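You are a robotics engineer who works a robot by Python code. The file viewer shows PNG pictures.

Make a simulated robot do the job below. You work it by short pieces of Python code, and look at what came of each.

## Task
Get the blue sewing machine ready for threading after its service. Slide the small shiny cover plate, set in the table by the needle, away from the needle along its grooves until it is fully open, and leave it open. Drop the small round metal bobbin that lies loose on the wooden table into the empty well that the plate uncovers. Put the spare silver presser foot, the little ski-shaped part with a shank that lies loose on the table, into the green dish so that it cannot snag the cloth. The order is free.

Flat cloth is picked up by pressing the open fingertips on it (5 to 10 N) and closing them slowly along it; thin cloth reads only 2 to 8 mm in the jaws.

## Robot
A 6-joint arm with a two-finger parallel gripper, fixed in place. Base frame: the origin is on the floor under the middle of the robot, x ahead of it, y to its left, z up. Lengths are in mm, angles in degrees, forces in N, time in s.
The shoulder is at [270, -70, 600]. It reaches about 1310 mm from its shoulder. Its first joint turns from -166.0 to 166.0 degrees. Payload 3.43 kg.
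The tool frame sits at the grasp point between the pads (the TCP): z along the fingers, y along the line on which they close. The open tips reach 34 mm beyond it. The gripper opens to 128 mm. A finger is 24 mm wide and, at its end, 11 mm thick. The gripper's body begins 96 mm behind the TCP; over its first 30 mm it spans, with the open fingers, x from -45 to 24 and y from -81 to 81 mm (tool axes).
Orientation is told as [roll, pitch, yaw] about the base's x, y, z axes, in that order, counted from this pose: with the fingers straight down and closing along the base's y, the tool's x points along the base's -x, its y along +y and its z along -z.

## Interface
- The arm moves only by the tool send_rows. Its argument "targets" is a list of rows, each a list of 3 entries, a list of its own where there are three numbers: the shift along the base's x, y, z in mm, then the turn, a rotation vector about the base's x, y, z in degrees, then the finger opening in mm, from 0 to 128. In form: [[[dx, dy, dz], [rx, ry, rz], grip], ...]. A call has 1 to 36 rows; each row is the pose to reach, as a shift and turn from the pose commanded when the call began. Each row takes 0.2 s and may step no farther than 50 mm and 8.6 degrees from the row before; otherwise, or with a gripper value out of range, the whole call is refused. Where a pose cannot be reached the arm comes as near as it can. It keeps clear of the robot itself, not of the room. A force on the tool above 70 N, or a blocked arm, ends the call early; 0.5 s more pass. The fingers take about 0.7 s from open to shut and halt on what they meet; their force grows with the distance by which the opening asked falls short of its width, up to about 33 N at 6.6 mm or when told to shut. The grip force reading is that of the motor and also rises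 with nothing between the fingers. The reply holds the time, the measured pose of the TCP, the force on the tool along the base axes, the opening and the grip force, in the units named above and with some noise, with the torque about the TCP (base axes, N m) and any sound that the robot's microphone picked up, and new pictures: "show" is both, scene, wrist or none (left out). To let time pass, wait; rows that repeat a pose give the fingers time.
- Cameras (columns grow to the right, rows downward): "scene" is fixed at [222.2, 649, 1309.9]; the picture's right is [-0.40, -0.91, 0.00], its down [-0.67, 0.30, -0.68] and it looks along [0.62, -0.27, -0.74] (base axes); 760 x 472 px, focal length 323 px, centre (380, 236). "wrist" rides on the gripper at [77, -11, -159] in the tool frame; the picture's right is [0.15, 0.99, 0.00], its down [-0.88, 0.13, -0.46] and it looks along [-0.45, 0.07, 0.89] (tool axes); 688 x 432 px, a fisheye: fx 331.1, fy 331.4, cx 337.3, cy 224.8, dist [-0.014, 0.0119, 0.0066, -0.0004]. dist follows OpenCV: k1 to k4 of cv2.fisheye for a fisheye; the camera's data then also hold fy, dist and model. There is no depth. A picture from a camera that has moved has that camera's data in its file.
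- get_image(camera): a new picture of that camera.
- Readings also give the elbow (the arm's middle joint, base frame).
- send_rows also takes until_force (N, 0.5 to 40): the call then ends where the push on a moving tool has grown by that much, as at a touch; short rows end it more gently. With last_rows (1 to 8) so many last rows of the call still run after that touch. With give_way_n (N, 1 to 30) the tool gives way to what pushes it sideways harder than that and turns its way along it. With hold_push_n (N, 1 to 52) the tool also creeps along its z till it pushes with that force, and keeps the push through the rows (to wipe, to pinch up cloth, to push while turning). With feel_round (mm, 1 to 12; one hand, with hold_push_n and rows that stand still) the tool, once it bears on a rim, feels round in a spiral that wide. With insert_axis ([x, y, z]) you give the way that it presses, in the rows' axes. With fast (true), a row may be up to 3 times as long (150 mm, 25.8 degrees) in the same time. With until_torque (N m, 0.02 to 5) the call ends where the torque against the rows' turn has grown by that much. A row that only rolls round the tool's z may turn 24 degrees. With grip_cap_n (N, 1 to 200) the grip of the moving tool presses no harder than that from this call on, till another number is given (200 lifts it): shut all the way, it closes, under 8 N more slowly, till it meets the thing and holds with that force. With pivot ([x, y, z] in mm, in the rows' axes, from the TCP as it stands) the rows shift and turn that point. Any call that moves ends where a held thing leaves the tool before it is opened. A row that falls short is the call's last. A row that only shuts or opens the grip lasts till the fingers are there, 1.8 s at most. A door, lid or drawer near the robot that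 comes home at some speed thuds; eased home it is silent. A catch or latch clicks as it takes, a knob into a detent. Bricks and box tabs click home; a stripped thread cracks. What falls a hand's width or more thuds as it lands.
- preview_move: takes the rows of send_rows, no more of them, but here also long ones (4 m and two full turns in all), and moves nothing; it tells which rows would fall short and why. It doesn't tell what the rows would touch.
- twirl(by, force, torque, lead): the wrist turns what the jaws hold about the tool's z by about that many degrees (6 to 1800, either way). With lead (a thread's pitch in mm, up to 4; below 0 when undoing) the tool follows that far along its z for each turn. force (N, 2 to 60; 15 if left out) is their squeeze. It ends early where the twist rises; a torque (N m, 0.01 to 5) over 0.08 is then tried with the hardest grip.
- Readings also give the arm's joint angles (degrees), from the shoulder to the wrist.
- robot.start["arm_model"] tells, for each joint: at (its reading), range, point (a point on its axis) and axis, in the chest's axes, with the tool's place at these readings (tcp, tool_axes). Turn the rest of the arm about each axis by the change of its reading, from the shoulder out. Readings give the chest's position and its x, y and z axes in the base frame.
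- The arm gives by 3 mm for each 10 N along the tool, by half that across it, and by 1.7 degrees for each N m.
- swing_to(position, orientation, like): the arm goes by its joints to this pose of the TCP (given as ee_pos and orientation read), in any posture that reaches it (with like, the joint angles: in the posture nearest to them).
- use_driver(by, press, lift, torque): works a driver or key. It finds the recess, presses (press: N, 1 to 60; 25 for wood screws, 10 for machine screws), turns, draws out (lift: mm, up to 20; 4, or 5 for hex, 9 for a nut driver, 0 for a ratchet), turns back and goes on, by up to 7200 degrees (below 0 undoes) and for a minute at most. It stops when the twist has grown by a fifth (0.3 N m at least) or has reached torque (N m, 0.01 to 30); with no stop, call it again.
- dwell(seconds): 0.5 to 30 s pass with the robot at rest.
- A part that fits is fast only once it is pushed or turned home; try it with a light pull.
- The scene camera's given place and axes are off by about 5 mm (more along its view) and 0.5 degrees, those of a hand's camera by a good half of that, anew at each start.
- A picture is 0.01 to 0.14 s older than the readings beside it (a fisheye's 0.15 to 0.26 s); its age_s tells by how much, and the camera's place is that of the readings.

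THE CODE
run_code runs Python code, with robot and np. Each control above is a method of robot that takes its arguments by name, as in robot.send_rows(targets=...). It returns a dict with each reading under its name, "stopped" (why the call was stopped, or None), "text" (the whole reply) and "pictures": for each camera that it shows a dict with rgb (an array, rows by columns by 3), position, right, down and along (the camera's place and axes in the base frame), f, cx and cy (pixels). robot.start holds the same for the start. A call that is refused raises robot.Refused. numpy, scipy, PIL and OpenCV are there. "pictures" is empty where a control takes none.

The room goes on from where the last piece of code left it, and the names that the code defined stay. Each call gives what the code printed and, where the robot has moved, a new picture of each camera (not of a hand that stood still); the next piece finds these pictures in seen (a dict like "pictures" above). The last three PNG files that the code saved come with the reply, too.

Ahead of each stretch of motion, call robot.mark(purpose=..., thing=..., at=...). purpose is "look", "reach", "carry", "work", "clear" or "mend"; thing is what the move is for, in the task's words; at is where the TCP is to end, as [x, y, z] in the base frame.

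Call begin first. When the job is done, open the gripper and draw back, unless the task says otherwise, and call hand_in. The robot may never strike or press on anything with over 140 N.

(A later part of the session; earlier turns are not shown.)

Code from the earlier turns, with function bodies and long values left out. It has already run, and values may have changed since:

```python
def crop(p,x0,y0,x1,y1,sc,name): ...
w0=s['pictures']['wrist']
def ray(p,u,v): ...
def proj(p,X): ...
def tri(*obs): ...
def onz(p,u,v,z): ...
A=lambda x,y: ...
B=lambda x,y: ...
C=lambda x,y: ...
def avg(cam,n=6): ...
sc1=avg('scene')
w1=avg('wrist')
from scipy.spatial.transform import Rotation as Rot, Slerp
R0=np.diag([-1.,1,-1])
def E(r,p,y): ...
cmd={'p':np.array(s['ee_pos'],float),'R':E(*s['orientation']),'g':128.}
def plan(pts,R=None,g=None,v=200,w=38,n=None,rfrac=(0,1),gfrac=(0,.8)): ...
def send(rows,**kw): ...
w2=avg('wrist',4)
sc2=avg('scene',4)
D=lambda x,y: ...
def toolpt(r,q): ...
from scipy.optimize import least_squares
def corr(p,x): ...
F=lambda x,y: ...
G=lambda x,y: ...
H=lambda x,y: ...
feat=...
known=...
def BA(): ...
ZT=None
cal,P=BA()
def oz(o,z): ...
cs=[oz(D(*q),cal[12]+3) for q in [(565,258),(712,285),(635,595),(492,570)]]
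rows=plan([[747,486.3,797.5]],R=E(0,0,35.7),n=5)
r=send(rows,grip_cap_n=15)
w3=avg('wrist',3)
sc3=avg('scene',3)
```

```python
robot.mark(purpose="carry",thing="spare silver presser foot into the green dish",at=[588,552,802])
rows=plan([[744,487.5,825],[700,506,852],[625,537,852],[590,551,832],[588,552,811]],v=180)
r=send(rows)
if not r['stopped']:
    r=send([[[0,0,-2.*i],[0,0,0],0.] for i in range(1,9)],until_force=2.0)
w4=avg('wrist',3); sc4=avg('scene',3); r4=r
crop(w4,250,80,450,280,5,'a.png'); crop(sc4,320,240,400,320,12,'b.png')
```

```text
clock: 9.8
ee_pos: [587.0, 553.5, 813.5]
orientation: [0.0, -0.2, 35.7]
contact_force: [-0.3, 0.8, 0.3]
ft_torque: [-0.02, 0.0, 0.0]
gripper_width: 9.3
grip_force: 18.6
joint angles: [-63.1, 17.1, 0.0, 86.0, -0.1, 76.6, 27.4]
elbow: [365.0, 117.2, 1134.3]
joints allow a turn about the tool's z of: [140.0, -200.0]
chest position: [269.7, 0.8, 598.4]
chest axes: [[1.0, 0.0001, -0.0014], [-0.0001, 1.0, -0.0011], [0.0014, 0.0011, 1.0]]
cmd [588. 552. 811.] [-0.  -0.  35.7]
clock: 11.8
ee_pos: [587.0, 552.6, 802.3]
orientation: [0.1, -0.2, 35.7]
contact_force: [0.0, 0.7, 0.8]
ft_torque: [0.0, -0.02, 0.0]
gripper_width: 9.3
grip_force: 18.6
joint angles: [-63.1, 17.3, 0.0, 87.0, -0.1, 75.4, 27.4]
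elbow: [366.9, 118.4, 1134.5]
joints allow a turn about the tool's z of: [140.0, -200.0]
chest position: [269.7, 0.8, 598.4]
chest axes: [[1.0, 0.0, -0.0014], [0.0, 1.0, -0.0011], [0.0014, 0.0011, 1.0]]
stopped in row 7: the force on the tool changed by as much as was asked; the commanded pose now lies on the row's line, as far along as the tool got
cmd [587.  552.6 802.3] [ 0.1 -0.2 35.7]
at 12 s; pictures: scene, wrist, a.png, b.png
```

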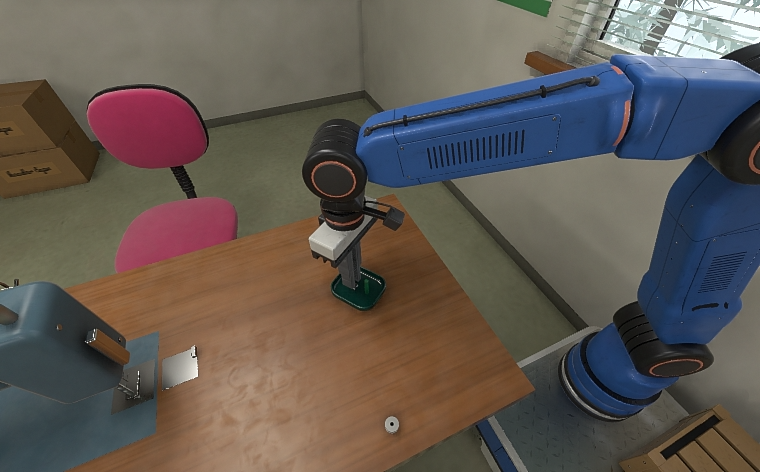

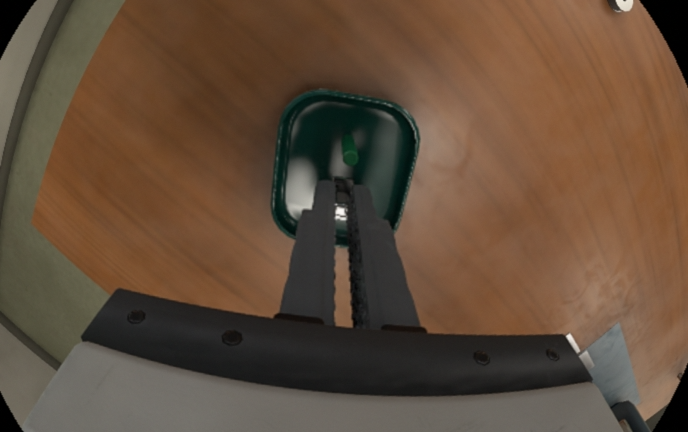

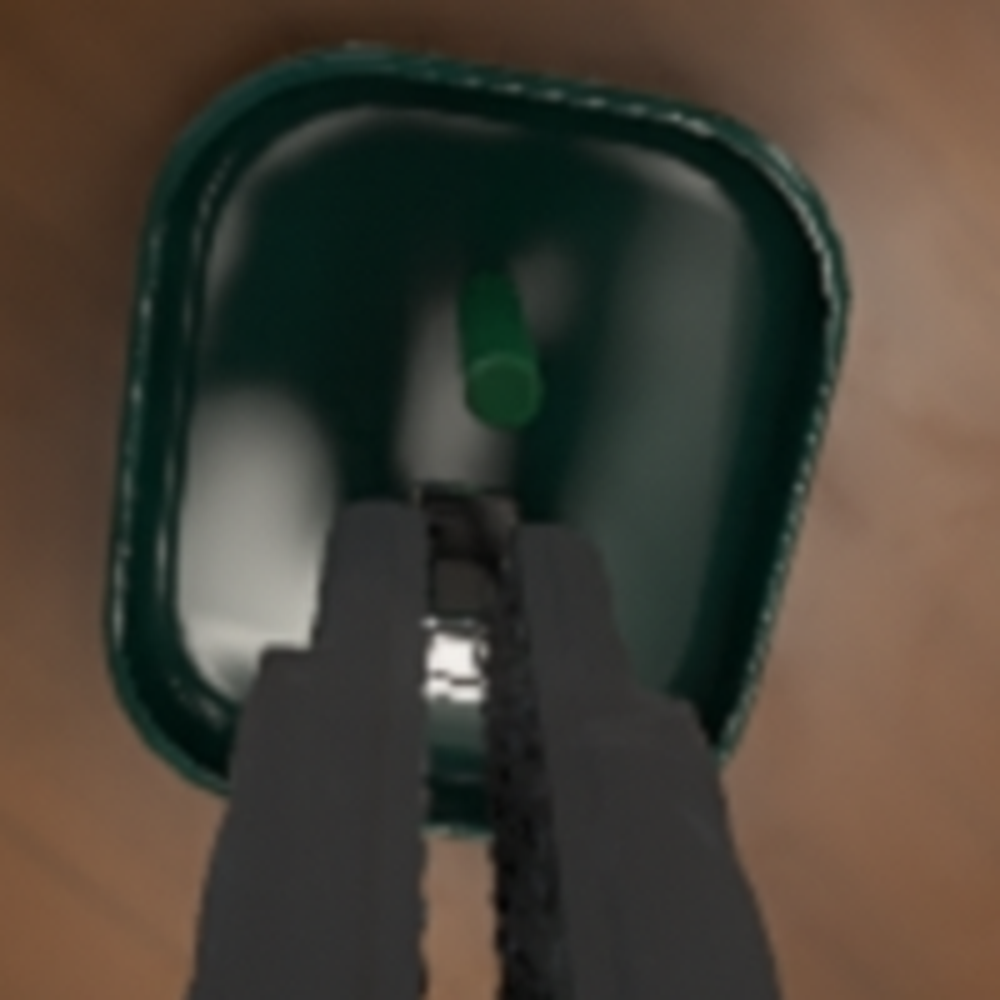

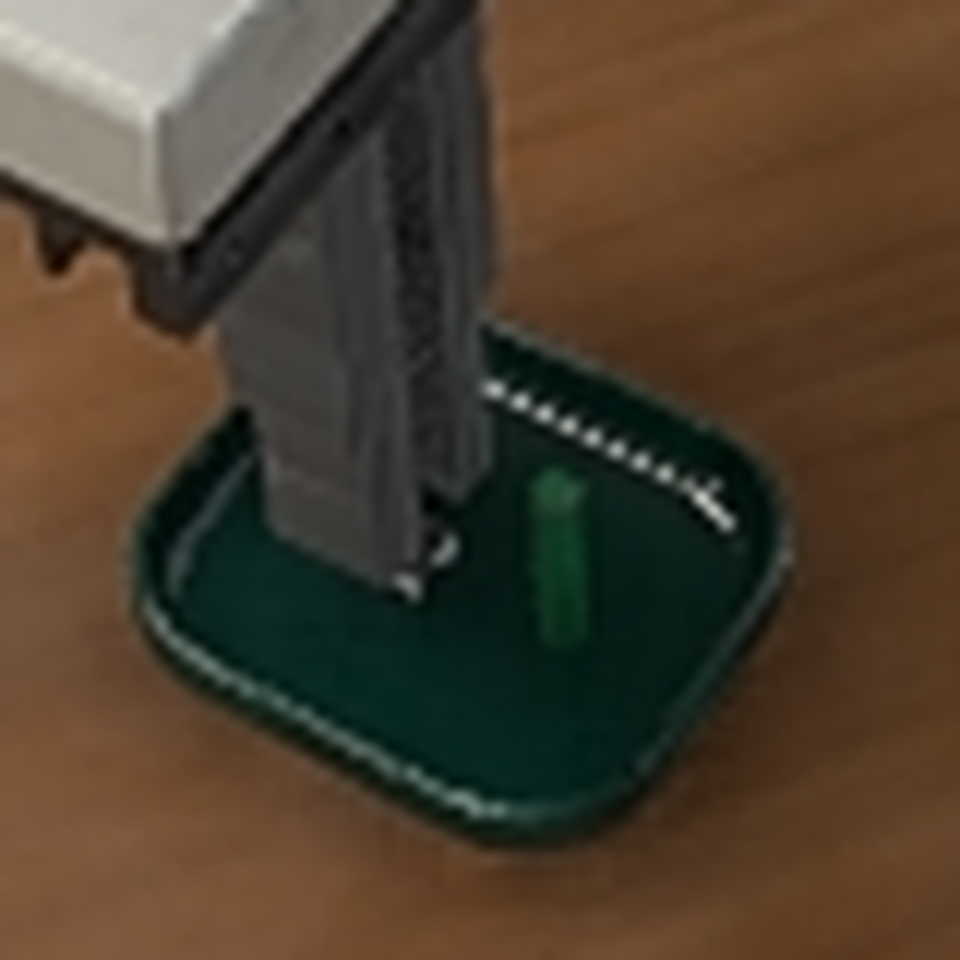

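```python
cmd['p']=np.array([588,552,801.5]); cmd['R']=E(0,0,35.7)
RT=Rot.from_euler('x',20,degrees=True)*E(0,0,90)
zt=RT.as_matrix()@R0@np.array([0,0,1.]); print(zt,RT.as_euler('xyz',degrees=True))
robot.mark(purpose="clear",thing="spare silver presser foot",at=[588,555,850])
r=send([[[0,0,0],[0,0,0],28.],[[0,0,6],[0,0,0],28.],[[0,0,24],[0,0,0],28.],[[0,3,48],[0,0,0],28.]])
rows=plan([[586,600,880],[572,780,872],[567,859,830]],R=RT,g=0,gfrac=(.25,1),rfrac=(0,.85),w=45)
pv=robot.preview_move(targets=rows)['text']; print(len(rows),pv)
if not r['stopped'] and r['gripper_width']>20 and 'every row' in pv:
    robot.mark(purpose="reach",thing="shiny cover plate",at=[567,860,797])
    r=send(rows)
w5=avg('wrist',5); sc5=avg('scene',4); r5=r
crop(w5,260,90,460,250,6,'a.png'); crop(sc5,60,220,400,440,3.5,'b.png')
```

```text
[-2.77555756e-17  3.42020143e-01 -9.39692621e-01] [ 6.36110936e-15 -2.00000000e+01  9.00000000e+01]
clock: 13.4
ee_pos: [587.3, 553.8, 851.4]
orientation: [0.1, -0.2, 35.7]
contact_force: [0.1, 0.6, -0.1]
ft_torque: [-0.02, 0.01, 0.03]
gripper_width: 27.9
grip_force: 0.2
joint angles: [-63.1, 16.9, 0.0, 82.0, -0.1, 80.8, 27.4]
elbow: [364.4, 117.6, 1134.5]
joints allow a turn about the tool's z of: [140.0, -200.0]
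chest position: [269.7, 0.8, 598.4]
chest axes: [[1.0, 0.0, -0.0015], [0.0, 1.0, -0.0011], [0.0015, 0.0011, 1.0]]
cmd [588.  555.  849.5] [ 0.   0.  35.7]
12 every row is in reach
clock: 16.3
ee_pos: [565.6, 859.1, 832.4]
orientation: [0.1, -19.8, 89.9]
contact_force: [-0.1, 0.2, -0.2]
ft_torque: [0.01, 0.05, 0.01]
gripper_width: 0.8
grip_force: 0.0
joint angles: [-70.8, 40.8, 0.0, 46.6, 6.7, 73.9, -20.0]
elbow: [403.3, 310.1, 1005.0]
joints allow a turn about the tool's z of: [190.0, -150.0]
chest position: [271.3, 0.8, 598.5]
chest axes: [[1.0, 0.0, -0.0015], [0.0, 1.0, -0.0021], [0.0015, 0.0021, 1.0]]
cmd [567. 859. 830.] [ -0. -20.  90.]
at 16 s; pictures: scene, wrist, a.png, b.png
```

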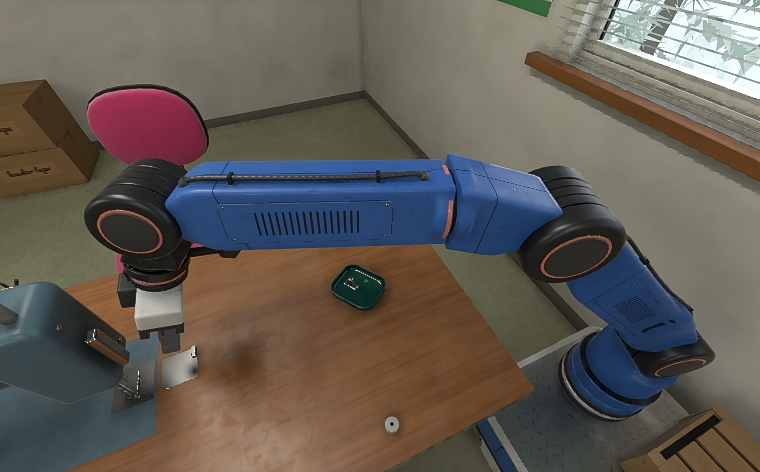

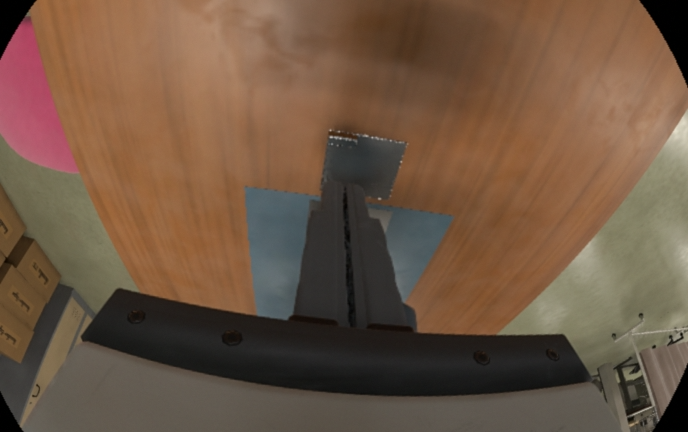

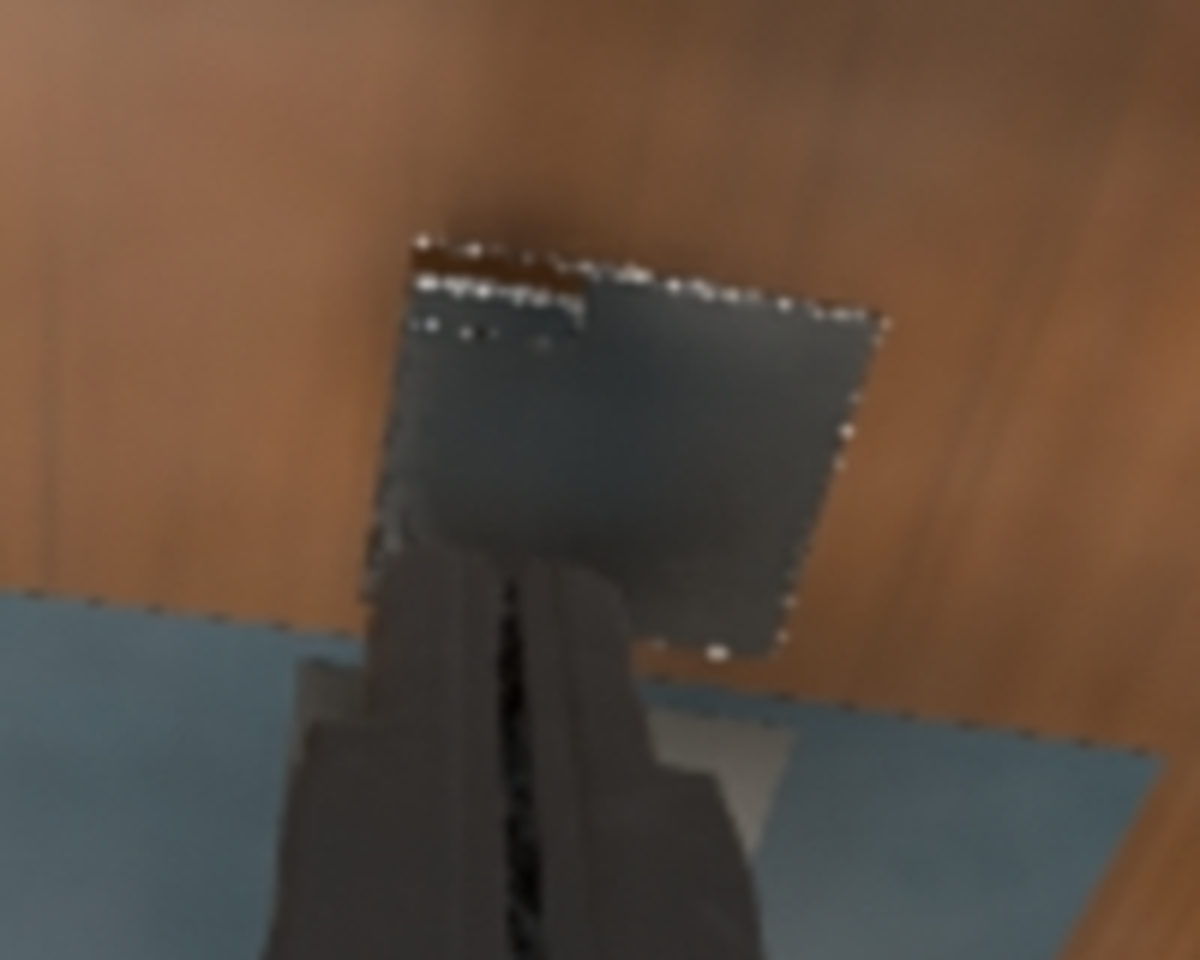

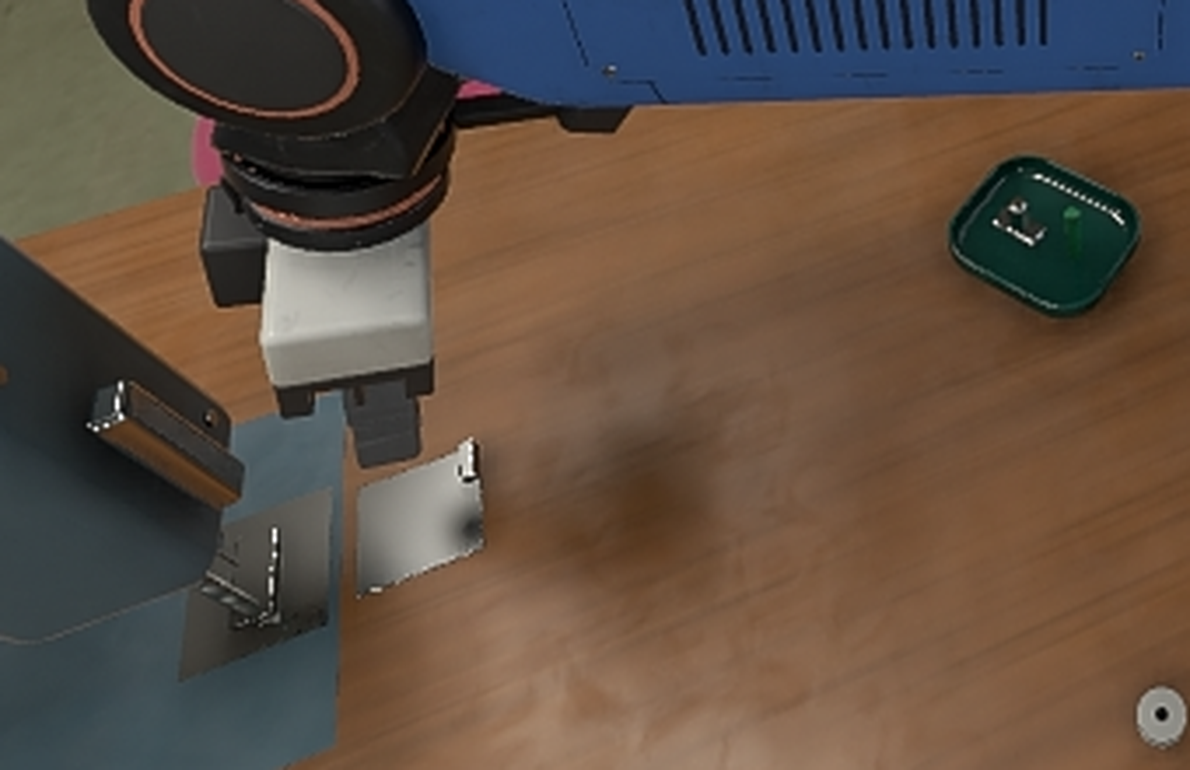

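```python
I=lambda x,y:(w5,260+x/6-.5,90+y/6-.5)
feat['T_bed2'].append(I(1166,755)); feat['T_bed1'].append((w5,245.3,186.3))
feat['T_pl1'].append(I(888,320)); feat['T_np1'].append(I(299,659))
feat['T_pl2']=[A(575,634),I(775,660)]
feat['T_np3']=[A(513,690),I(795,730),G(463,232)]
feat['pegtop'].append((w4,250+503/5-.5,80+392/5-.5))
feat['T_corner']+= [(w3,130,140),(w4,32,221)]
known.append((toolpt(r5,[12,0,34]),I(512,555),1.))
cal,P=BA()
z=cal[12]
for n,q in dict(a=(415,238),b=(888,320),c=(775,660),d=(362,600)).items(): print(n,oz(I(*q),z))
for h in (4,6,8): print(h,[oz(I(*q),z+h).tolist() for q in [(412,281),(583,303),(580,346),(408,322)]])
J=lambda x,y:(sc1,x/5-.5,260+y/5-.5)
def ctri(*obs): return tri(*[(corr(p,cal),u,v) for p,u,v in obs])
print('lamp',ctri(A(100,240),C(1025,780)))
```

```text
cal [-2.3600e+00 -3.4100e+00  1.4300e+00 -1.9000e-01 -2.0000e-02  1.1000e-01
  5.0000e-02 -1.0000e-02  8.3000e-01 -2.0000e-02 -1.3000e-01  2.9000e-01
  7.5586e+02] rms 0.83
bob [327.8 586.1 759.4] [[0.3, 0.2], [0.1, 0.4]]
foottop [746.7 487.4 776.6] [[-0.2, -0.4], [-0.5, 0.1], [1.6, 0.4]]
pegtop [558.9 531.  799.7] [[0.4, -0.0], [1.2, 0.1], [-0.4, -0.9], [0.2, 0.4]]
T_bed1 [640.1 912.3 756. ] [[0.0, 0.2], [-0.0, 0.6], [-0.3, -0.8], [-0.0, 0.1]]
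T_bed2 [462.4 913.3 755.7] [[-0.0, -0.3], [0.6, 0.2], [-0.8, -0.3], [0.3, 0.2]]
T_pl1 [523.3 850.7 756. ] [[-0.2, 0.0], [0.5, -0.4], [-0.5, 0.2], [0.1, -0.2]]
T_corner [816.8 349.7 755.4] [[0.1, -0.1], [0.1, 0.2], [-0.1, -0.1], [0.3, -0.4], [-0.6, 3.3]]
screw [566.4 911.4 865.4] [[0.4, 0.4], [1.0, 0.4], [-0.2, 0.1]]
T_np1 [586.5 918.3 755.8] [[-0.0, -0.9], [-0.1, 0.1], [-0.4, -0.4], [0.3, 0.4]]
T_np2 [517.2 977.4 756.1] [[-0.0, 0.0], [0.9, 0.2], [-0.8, -0.9]]
T_pl2 [523.7 905.9 756. ] [[-0.3, 0.2], [-0.1, -0.3]]
T_np3 [516.9 918.6 755.8] [[-0.1, -0.2], [0.8, 0.0], [-1.1, 0.7]]
k [-1.1  0.8]
k [-0.8 -0.3]
k [-0.2 -0.1]
k [-1.   0.8]
k [-0.3 -3.1]
a [579.1 850.1 755.9]
b [523.2 851.  755.9]
c [523.6 906.3 755.9]
d [579.4 905.8 755.9]
4 [[578.8, 853.5, 759.9], [559.2, 853.1, 759.9], [558.5, 859.0, 759.9], [578.6, 859.1, 759.9]]
6 [[578.8, 852.2, 761.9], [559.4, 851.9, 761.9], [558.8, 857.7, 761.9], [578.6, 857.8, 761.9]]
8 [[578.8, 851.0, 763.9], [559.6, 850.7, 763.9], [559.0, 856.4, 763.9], [578.6, 856.5, 763.9]]
lamp (array([534.8, 901. , 935.1]), [1.4, 1.4])
at 16 s; pictures: none, as the robot has not moved
```

```python
print(toolpt(r5,[77,-11,-159]),w5['position'])
robot.mark(purpose="reach",thing="shiny cover plate",at=[568,865,793])
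rows=[[[.6,3,-7],[0,0,0],0.],[[1,5.5,-15],[0,0,0],0.],[[1,6,-23],[0,0,0],0.],[[1,6,-28],[0,0,0],0.]]+[[[1,6,-28-2.*i],[0,0,0],0.] for i in range(1,9)]
r=send(rows,until_force=2.5)
w6=avg('wrist',4); sc6=avg('scene',3); r6=r
crop(w6,260,90,460,250,6,'a.png'); crop(sc6,80,280,260,430,6,'b.png')
print(toolpt(r6,[12,0,34]))
```

```text
[576.65703732 732.77994624 955.89893095] [577.2 734.4 956.2]
clock: 19.3
ee_pos: [566.3, 866.4, 788.2]
orientation: [0.1, -19.8, 89.9]
contact_force: [1.0, 0.1, 2.0]
ft_torque: [0.03, -0.02, 0.0]
gripper_width: 0.8
grip_force: 0.1
joint angles: [-70.8, 41.1, 0.0, 51.2, 6.9, 69.0, -20.6]
elbow: [403.5, 316.4, 1005.2]
joints allow a turn about the tool's z of: [190.0, -150.0]
chest position: [271.3, 0.8, 598.5]
chest axes: [[1.0, 0.0, -0.0015], [0.0, 1.0, -0.0021], [0.0015, 0.0021, 1.0]]
cmd [568. 865. 786.] [ -0. -20.  90.]
[566.24105425 866.62660574 752.14524754]
at 19 s; pictures: scene, wrist, a.png, b.png
```

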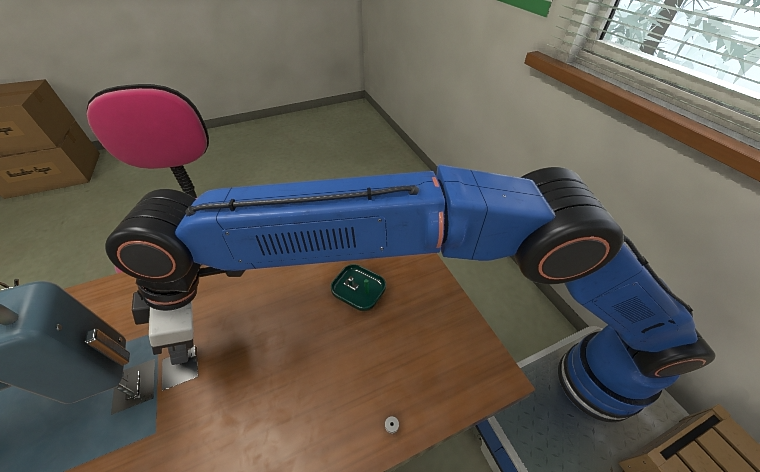

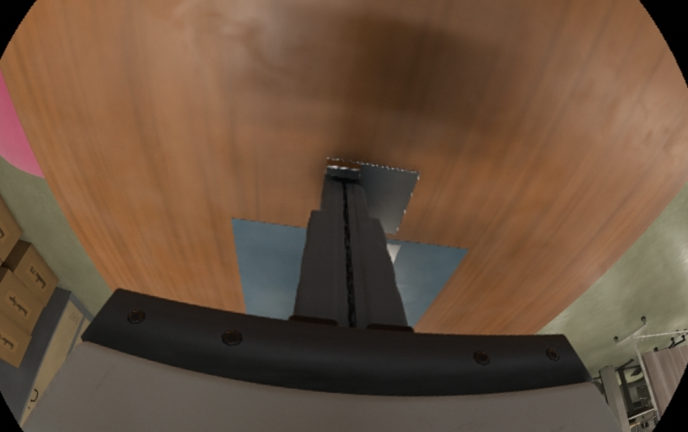

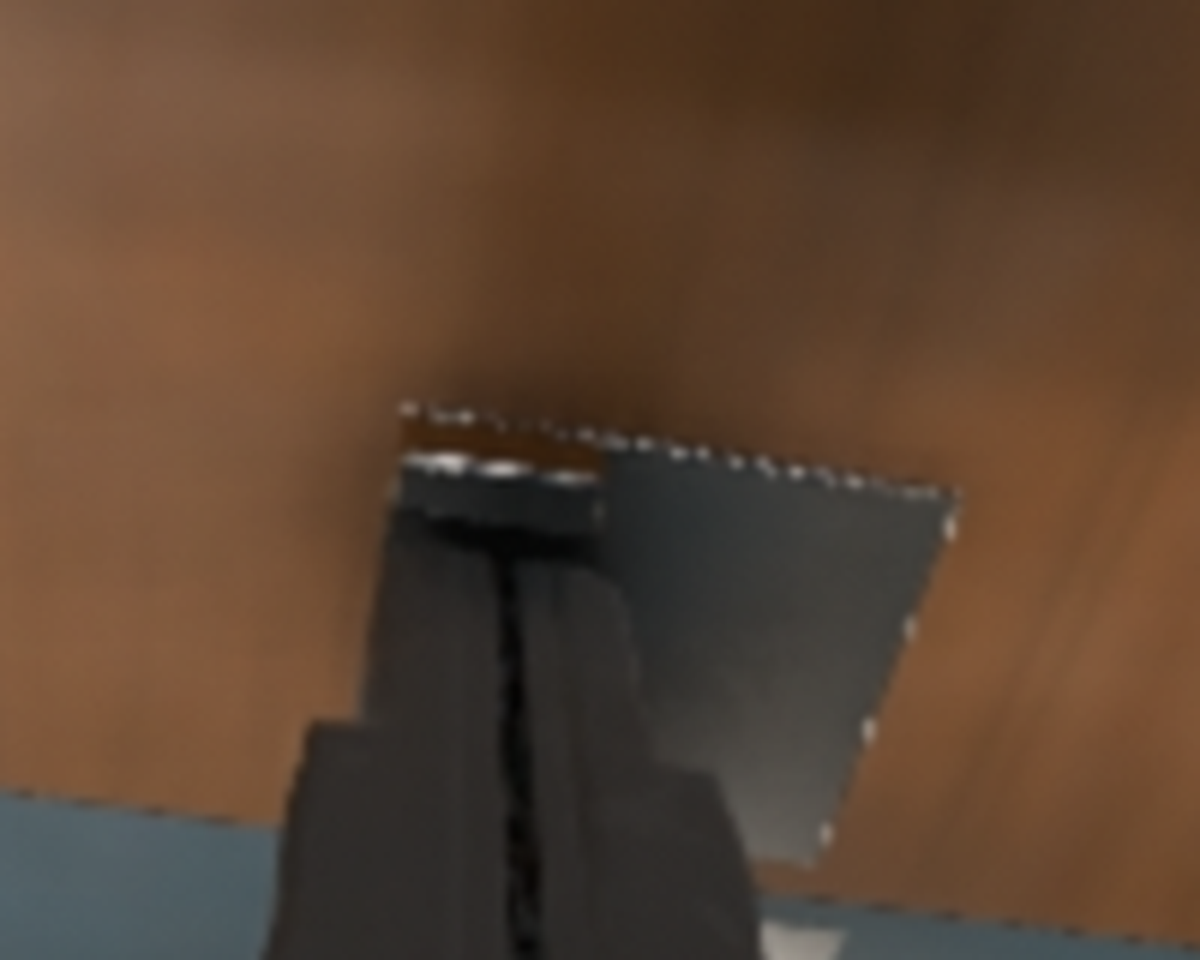

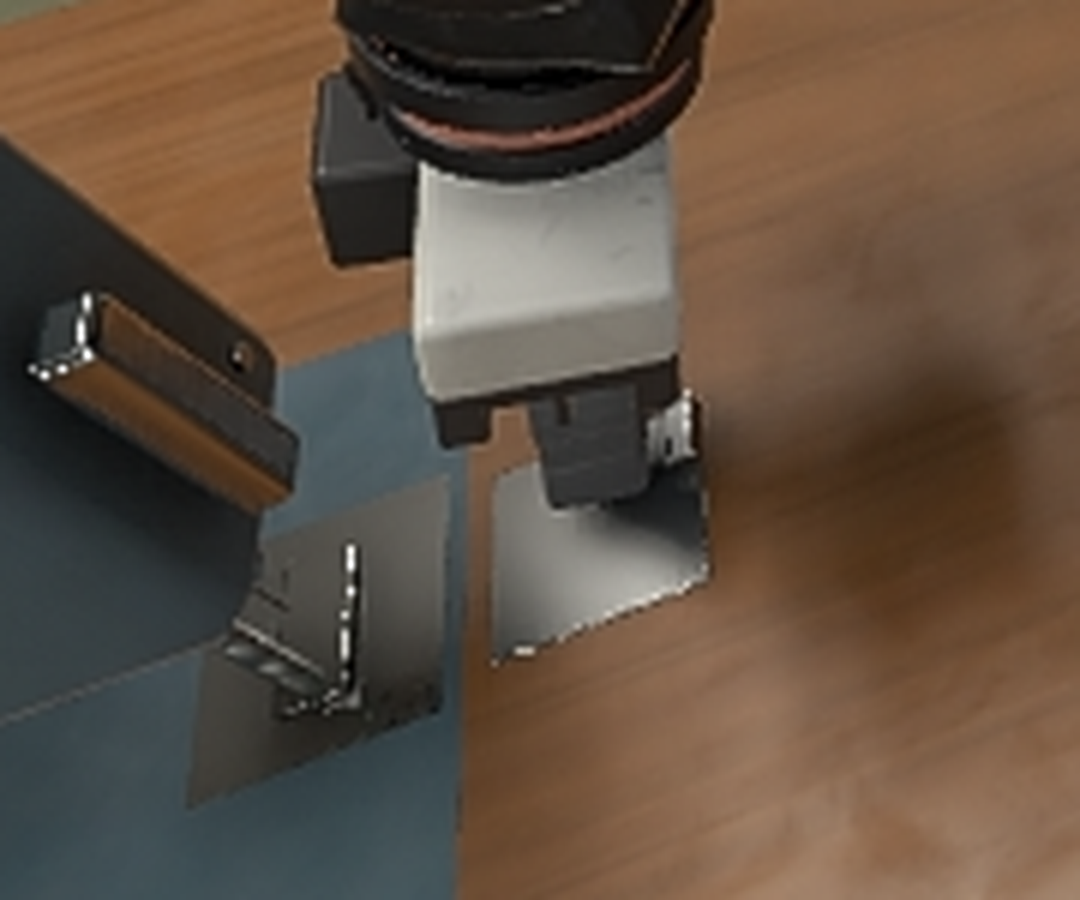

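```python
robot.mark(purpose="work",thing="shiny cover plate",at=[567,805,789])
ys=[2.5,5,8,12,16,20,24,28,32,36,39,42]+list(np.arange(44,78,2.))
rows=[[[0.5,-float(y),1.2],[0,0,0],0.] for y in ys]
r=send(rows,until_force=9)
w7=avg('wrist',4); sc7=avg('scene',5); r7=r
crop(w7,260,90,460,290,5,'a.png'); crop(sc7,130,310,260,420,8,'b.png')
```

```text
clock: 25.1
ee_pos: [567.9, 800.5, 788.8]
orientation: [0.1, -20.2, 89.9]
contact_force: [-0.1, 2.2, -0.3]
ft_torque: [0.03, -0.01, -0.02]
gripper_width: 0.8
grip_force: 0.1
joint angles: [-69.3, 32.7, 0.0, 66.1, 8.1, 62.3, -23.3]
elbow: [392.2, 254.2, 1056.2]
joints allow a turn about the tool's z of: [190.0, -150.0]
chest position: [271.3, 0.6, 598.5]
chest axes: [[1.0, -0.0001, -0.0015], [0.0001, 1.0, -0.002], [0.0015, 0.002, 1.0]]
stopped in row 26: the force on the tool changed by as much as was asked; the commanded pose now lies on the row's line, as far along as the tool got
cmd [567.9 800.5 788.8] [  0.1 -20.2  89.9]
at 25 s; pictures: scene, wrist, a.png, b.png
```

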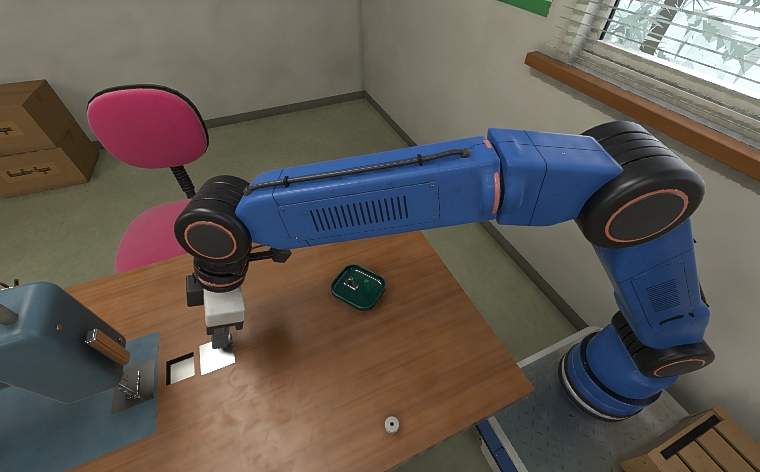

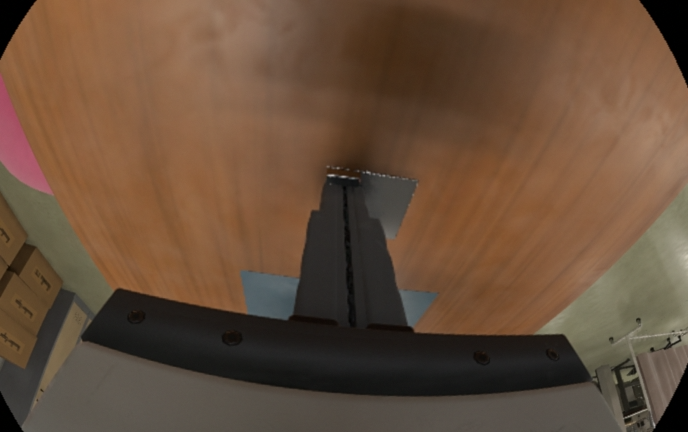

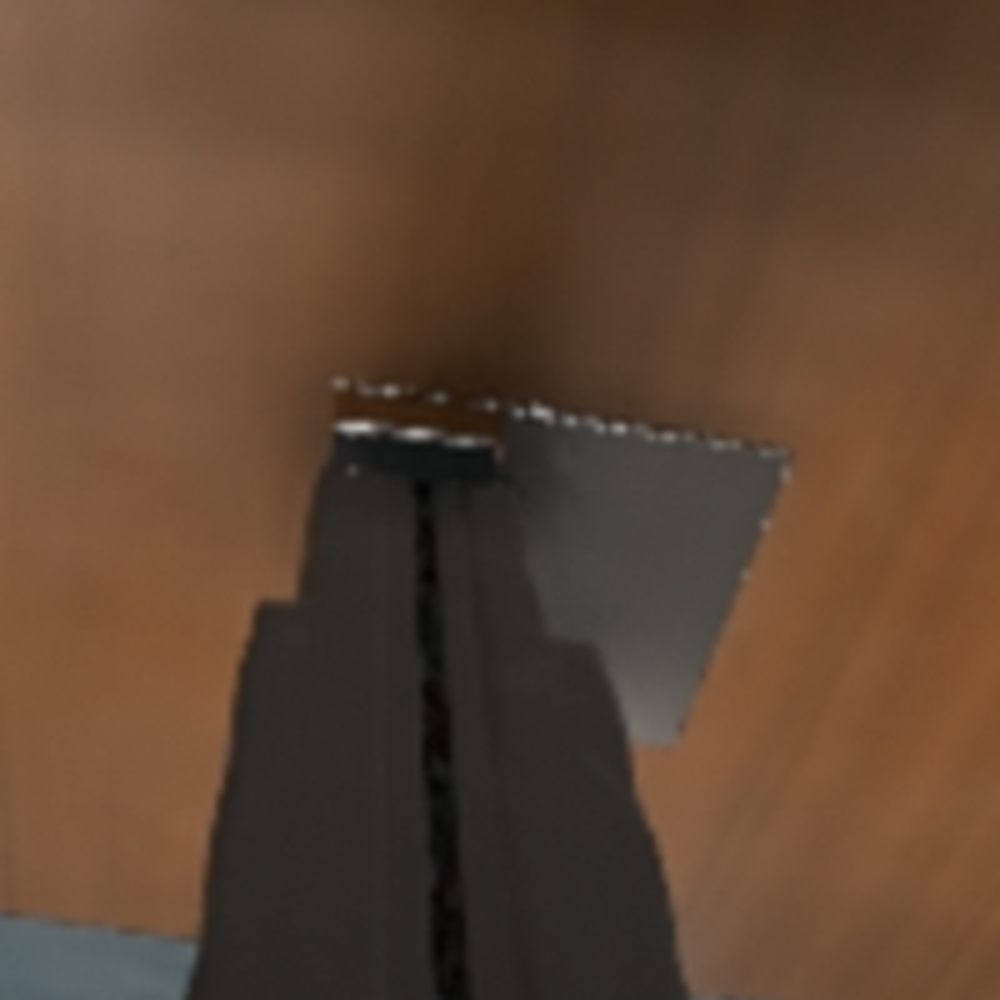

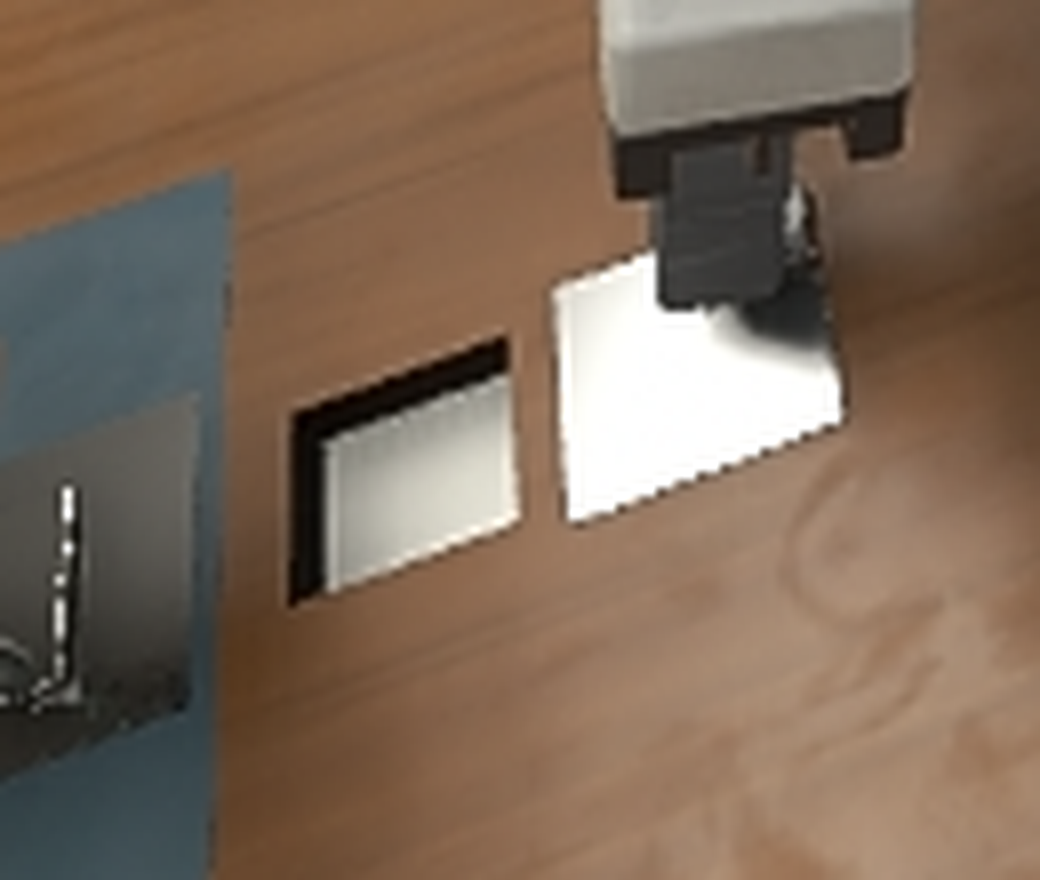

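```python
K=lambda x,y:(sc7,130+x/8-.5,310+y/8-.5)
L6=lambda x,y:(w6,260+x/6-.5,90+y/6-.5)
L7=lambda x,y:(w7,260+x/5-.5,90+y/5-.5)
feat['T_pl1'].append(L6(960,492)); feat['T_pl2'].append(L6(815,868)); feat['T_np3'].append(L6(848,930))
feat['T_po1']=[K(847,421),L7(792,455)]; feat['T_po2']=[K(569,523),L7(675,747)]
feat['T_corner']=feat['T_corner'][:-1]
# fingertip points in camera-consistent frame
ZT=754.5
cal,P=BA()
ws=[oz(K(*q),753.5) for q in [(292,412),(507,335),(521,519),(288,607)]]; print(ws,np.mean(ws,0))
for z in (745,741,738,735): print(z,oz(K(326,440),z))
crop(sc7,377,410,407,440,25,'a.png'); crop(w1,515,45,545,75,25,'b.png'); crop(w4,600,0,645,30,20,'c.png')
```

```text
cal [-2.620e+00 -3.280e+00  2.990e+00 -1.000e-01  5.000e-02  1.300e-01
 -2.000e-02  8.000e-02  1.510e+00 -5.000e-02 -1.600e-01  2.300e-01
  7.545e+02] rms 0.94
bob [327.9 586.1 759. ] [[0.3, 0.2], [0.1, 0.4]]
foottop [747.  487.7 775.3] [[-0.2, -0.4], [-0.5, 0.2], [1.5, 0.6]]
pegtop [559.3 531.3 798.6] [[0.4, -0.0], [1.2, 0.3], [-0.4, -0.9], [0.2, 0.3]]
T_bed1 [640.  913.2 754.7] [[-0.1, 0.3], [0.0, 0.5], [-0.1, -0.7], [-0.1, -0.0]]
T_bed2 [462.4 914.  754.5] [[-0.2, -0.2], [0.5, 0.2], [-0.8, -0.3], [0.3, -0.0]]
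T_pl1 [523.6 850.8 754.5] [[0.0, -0.2], [0.2, -0.4], [-0.8, -0.0], [-0.3, -1.7], [0.3, 2.9]]
T_corner [817.  350.3 754.4] [[0.1, -0.1], [0.2, 0.6], [-0.2, 0.1], [0.2, -0.3]]
screw [566.6 912.  864.1] [[0.4, 0.3], [0.9, 0.4], [-0.2, 0.1]]
T_np1 [586.5 919.1 754.5] [[-0.2, -0.8], [-0.0, 0.0], [-0.3, -0.4], [0.2, 0.2]]
T_np2 [517.2 978.  754.7] [[-0.1, 0.0], [0.7, 0.2], [-0.9, -1.0]]
T_pl2 [523.9 906.  754.4] [[0.1, 0.1], [-0.2, -1.4], [0.2, 1.4]]
T_np3 [516.5 918.7 754.3] [[0.2, -0.0], [1.3, -0.8], [-0.9, 0.3], [-0.3, 3.5]]
T_po1 [523.2 791.5 754.4] [[-0.6, -0.3], [0.1, -0.1]]
T_po2 [523.4 846.4 754.6] [[0.1, 0.2], [-0.1, 0.0]]
k [-1.3  0.7]
k [-0.5 -0.3]
k [ 0.  -0.3]
k [-0.8  0.5]
k [-0.3 -3.1]
[array([573.6, 900.3, 753.5]), array([573. , 857. , 753.5]), array([529.4, 856.1, 753.5]), array([530. , 900.8, 753.5])] [551.5  878.55 753.5 ]
745 [569.3 897.3 745. ]
741 [571.7 899.1 741. ]
738 [573.6 900.4 738. ]
735 [575.4 901.7 735. ]
at 25 s; pictures: a.png, b.png, c.png
```

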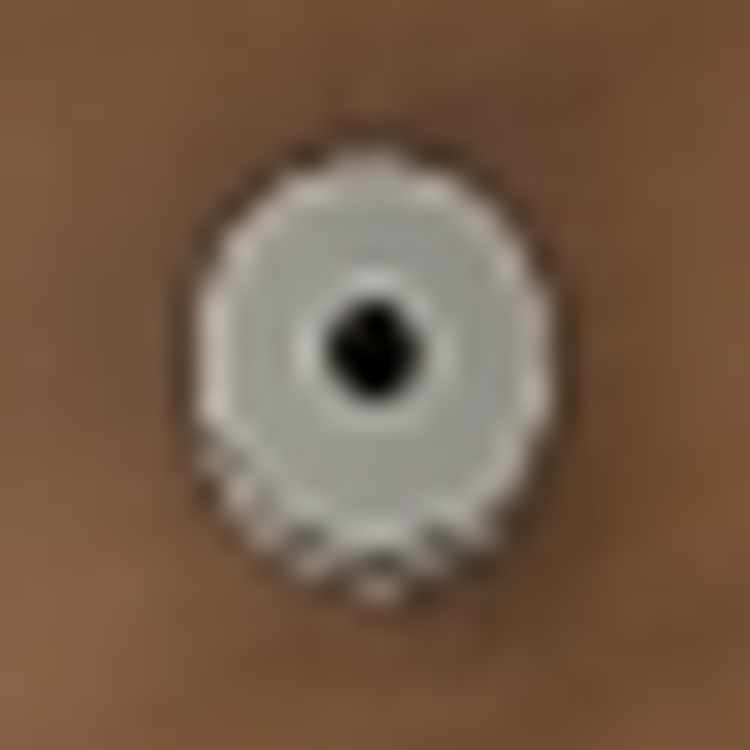

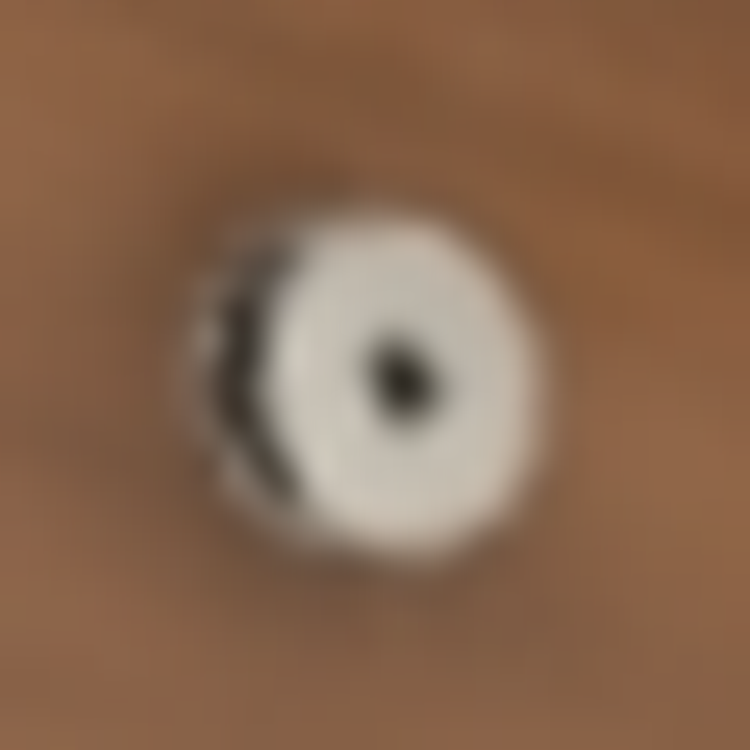

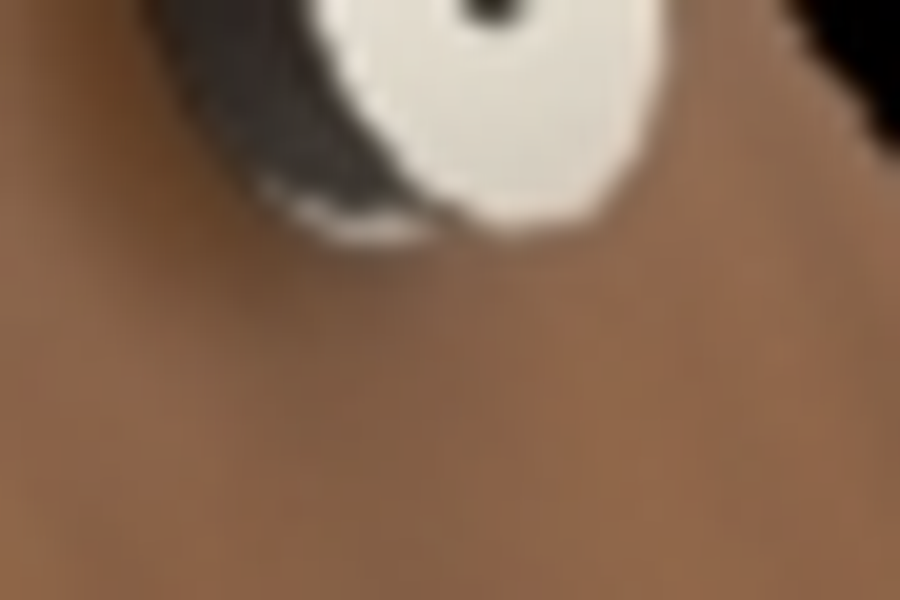

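```python
cmd['p']=np.array([568.5,800.0,787.2]); cmd['R']=RT
rows=plan([[567,799,812],[535,770,850],[360,592,850],[328,572,822]],g=46,gfrac=(.25,1))
pv=robot.preview_move(targets=rows)['text']; print(len(rows),pv,rows[:3])
robot.mark(purpose="reach",thing="small round metal bobbin",at=[327,578,789])
r=send(rows)
w8=avg('wrist',5); sc8=avg('scene',3); r8=r
crop(w8,280,100,420,220,8,'a.png'); crop(sc8,340,370,450,472,8,'b.png')
print(toolpt(r8,[77,-11,-159]),w8['position'])
```

```text
13 every row is in reach [[[-0.1, -0.06, 6.05], [0.0, 0.0, 0.0], 0.0], [[-1.42, -0.95, 24.13], [0.0, 0.0, 0.0], 0.0], [[-13.42, -11.49, 49.16], [0.0, 0.0, 0.0], 0.0]]
clock: 28.2
ee_pos: [326.6, 575.1, 822.8]
orientation: [0.2, -19.9, 89.8]
contact_force: [0.2, -0.7, 0.4]
ft_torque: [0.02, 0.01, 0.02]
gripper_width: 45.7
grip_force: 0.1
joint angles: [-84.3, 3.8, 0.0, 104.1, 2.6, 52.2, -6.8]
elbow: [277.8, 9.4, 1168.2]
joints allow a turn about the tool's z of: [180.0, -160.0]
chest position: [271.0, -0.2, 599.6]
chest axes: [[1.0, -0.0001, -0.0012], [0.0001, 1.0, -0.0007], [0.0012, 0.0007, 1.0]]
cmd [328. 572. 822.] [  0. -20.  90.]
[337.71327687 448.55130151 946.05957159] [337.9 448.1 946.9]
at 28 s; pictures: scene, wrist, a.png, b.png
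```

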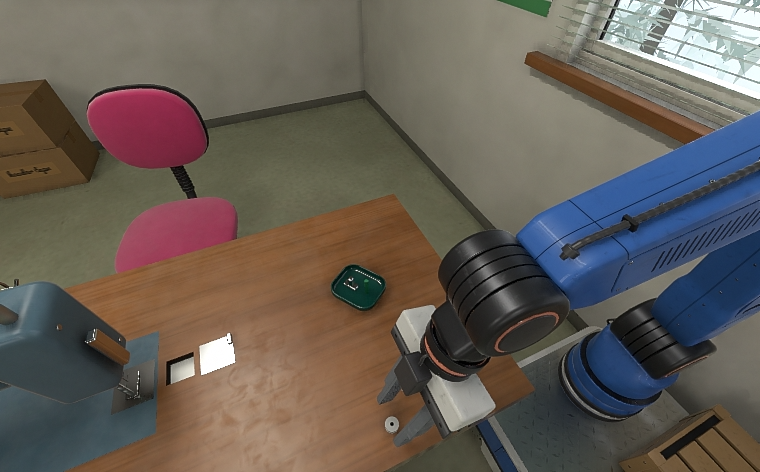

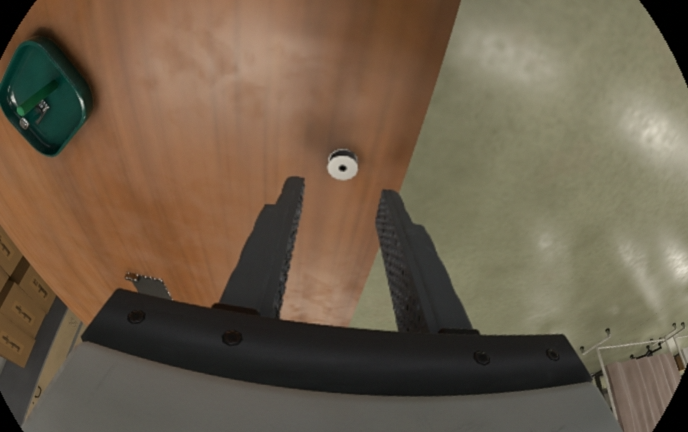

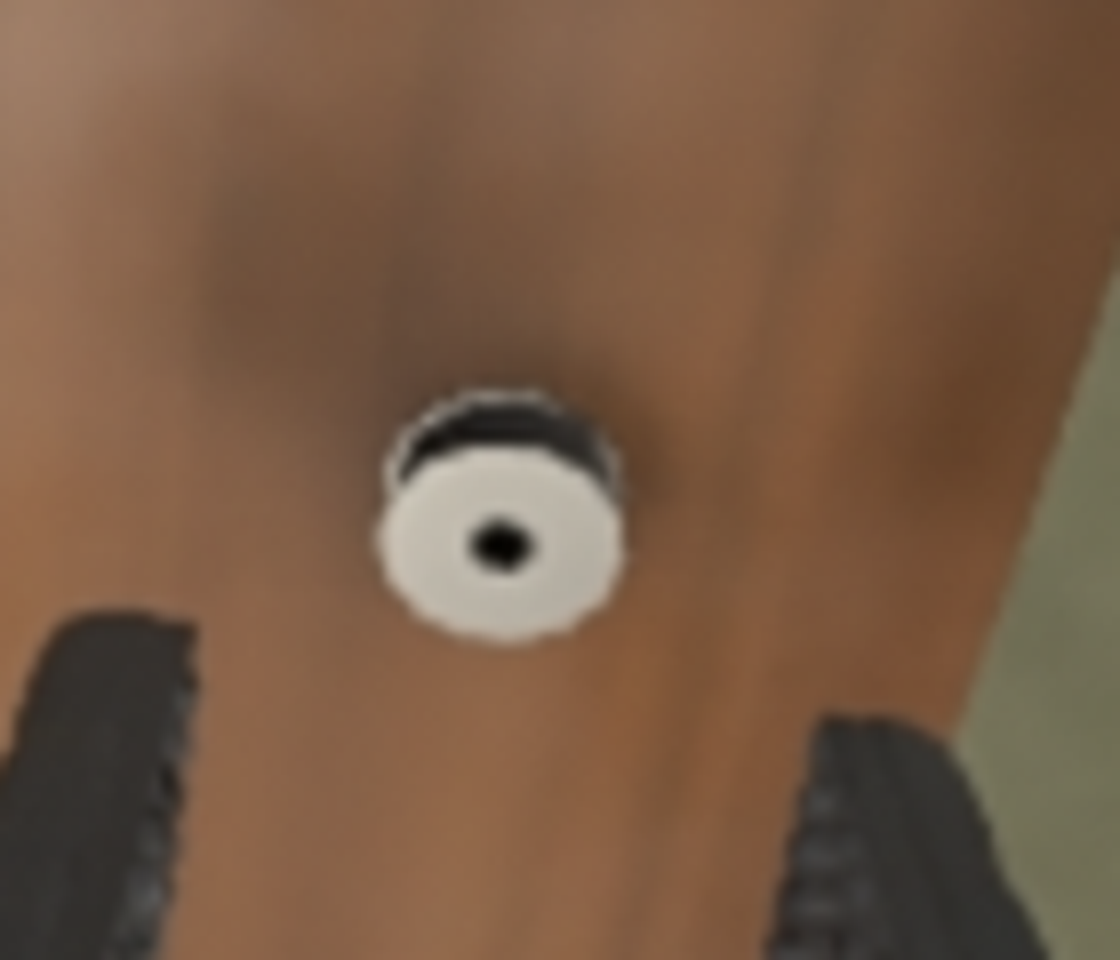

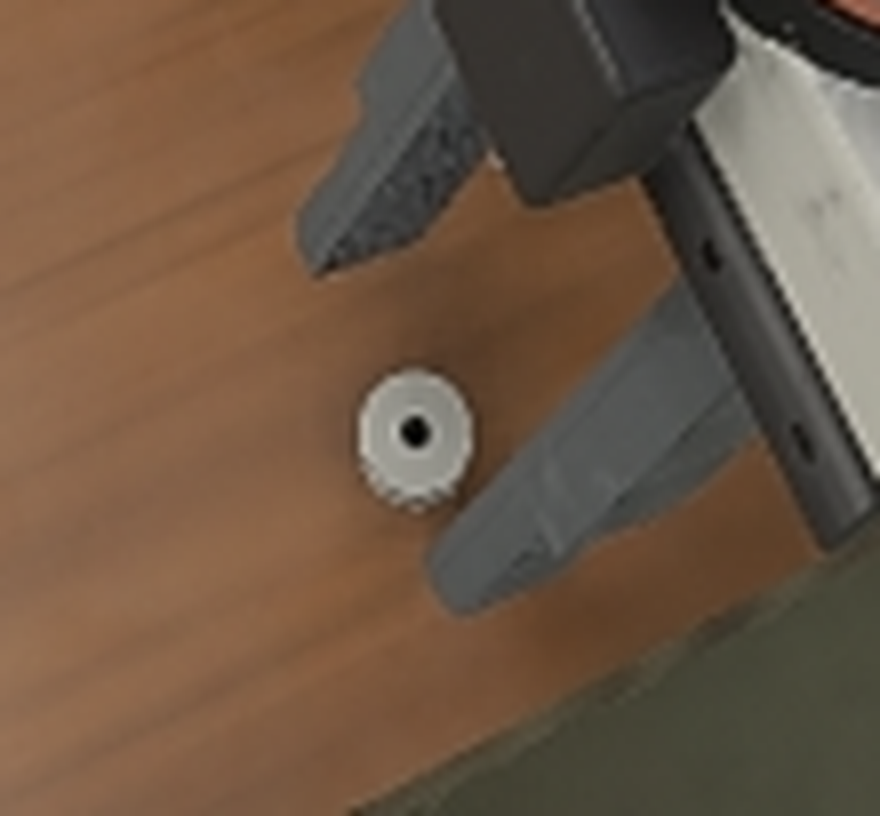

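```python
M=lambda x,y:(w8,280+x/8-.5,100+y/8-.5)
N=lambda x,y:(sc8,340+x/8-.5,370+y/8-.5)
print(ctri(M(502,546),N(415,431)), ctri(M(502,546),N(415,431),(w4,600+497/20-.5,-12/20-.5),(w1,515+403/25-.5,45+384/25-.5)))
for z in (760,763,766):
    a=oz(M(378,535),z);b=oz(M(626,552),z);c=oz(M(505,446),z)
    print(z,oz(M(502,546),z),oz(N(415,431),z),np.linalg.norm(a-b),c,[ (h,oz(M(505,390),z-h)[1]) for h in (8,10,12)])
for sx in (12,-12):
  for sy in (-23,23):
    X=toolpt(r8,[sx,sy,34]); print(sx,sy,(proj(corr(w8,cal),X)+.5-[280,100])*8,(proj(corr(sc8,cal),X)+.5-[340,370])*8)
print(ctri(M(195,622),N(418,242)),toolpt(r8,[12,-23,34]))
print(robot.get_image(camera='wrist').keys())
```

```text
(array([327.3, 586. , 760.5]), [0.8, 0.8]) (array([327.5, 586.5, 760.6]), [1.1, 0.6, 1.7, 1.0])
760 [326.6 586.1 760. ] [328.2 586.2 760. ] 21.375921032788288 [327.8 575.6 760. ] [(8, np.float64(575.3)), (10, np.float64(576.6)), (12, np.float64(578.0))]
763 [326.8 583.8 763. ] [327.6 586.5 763. ] 20.96902477465276 [328.1 573.5 763. ] [(8, np.float64(573.3)), (10, np.float64(574.7)), (12, np.float64(576.0))]
766 [327.  581.6 766. ] [327.  586.9 766. ] 20.67002660859436 [328.3 571.4 766. ] [(8, np.float64(571.3)), (10, np.float64(572.7)), (12, np.float64(574.0))]
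12 -23 [211.81704233 607.89796517] [422.0976122  250.79820687]
12 23 [808.45281583 689.61614587] [533.8323182  509.73131316]
-12 -23 [179.94895801 892.69475614] [310.82574869 291.33283306]
-12 23 [750.12444653 966.45835596] [418.39917687 559.97019212]
(array([350.7, 575.6, 788.3]), [0.1, 0.1]) [349.48214383 575.3368319  786.67035283]
dict_keys(['stopped', 'text', 'taken', 'pictures'])
at 28 s; pictures: none, as the robot has not moved
```

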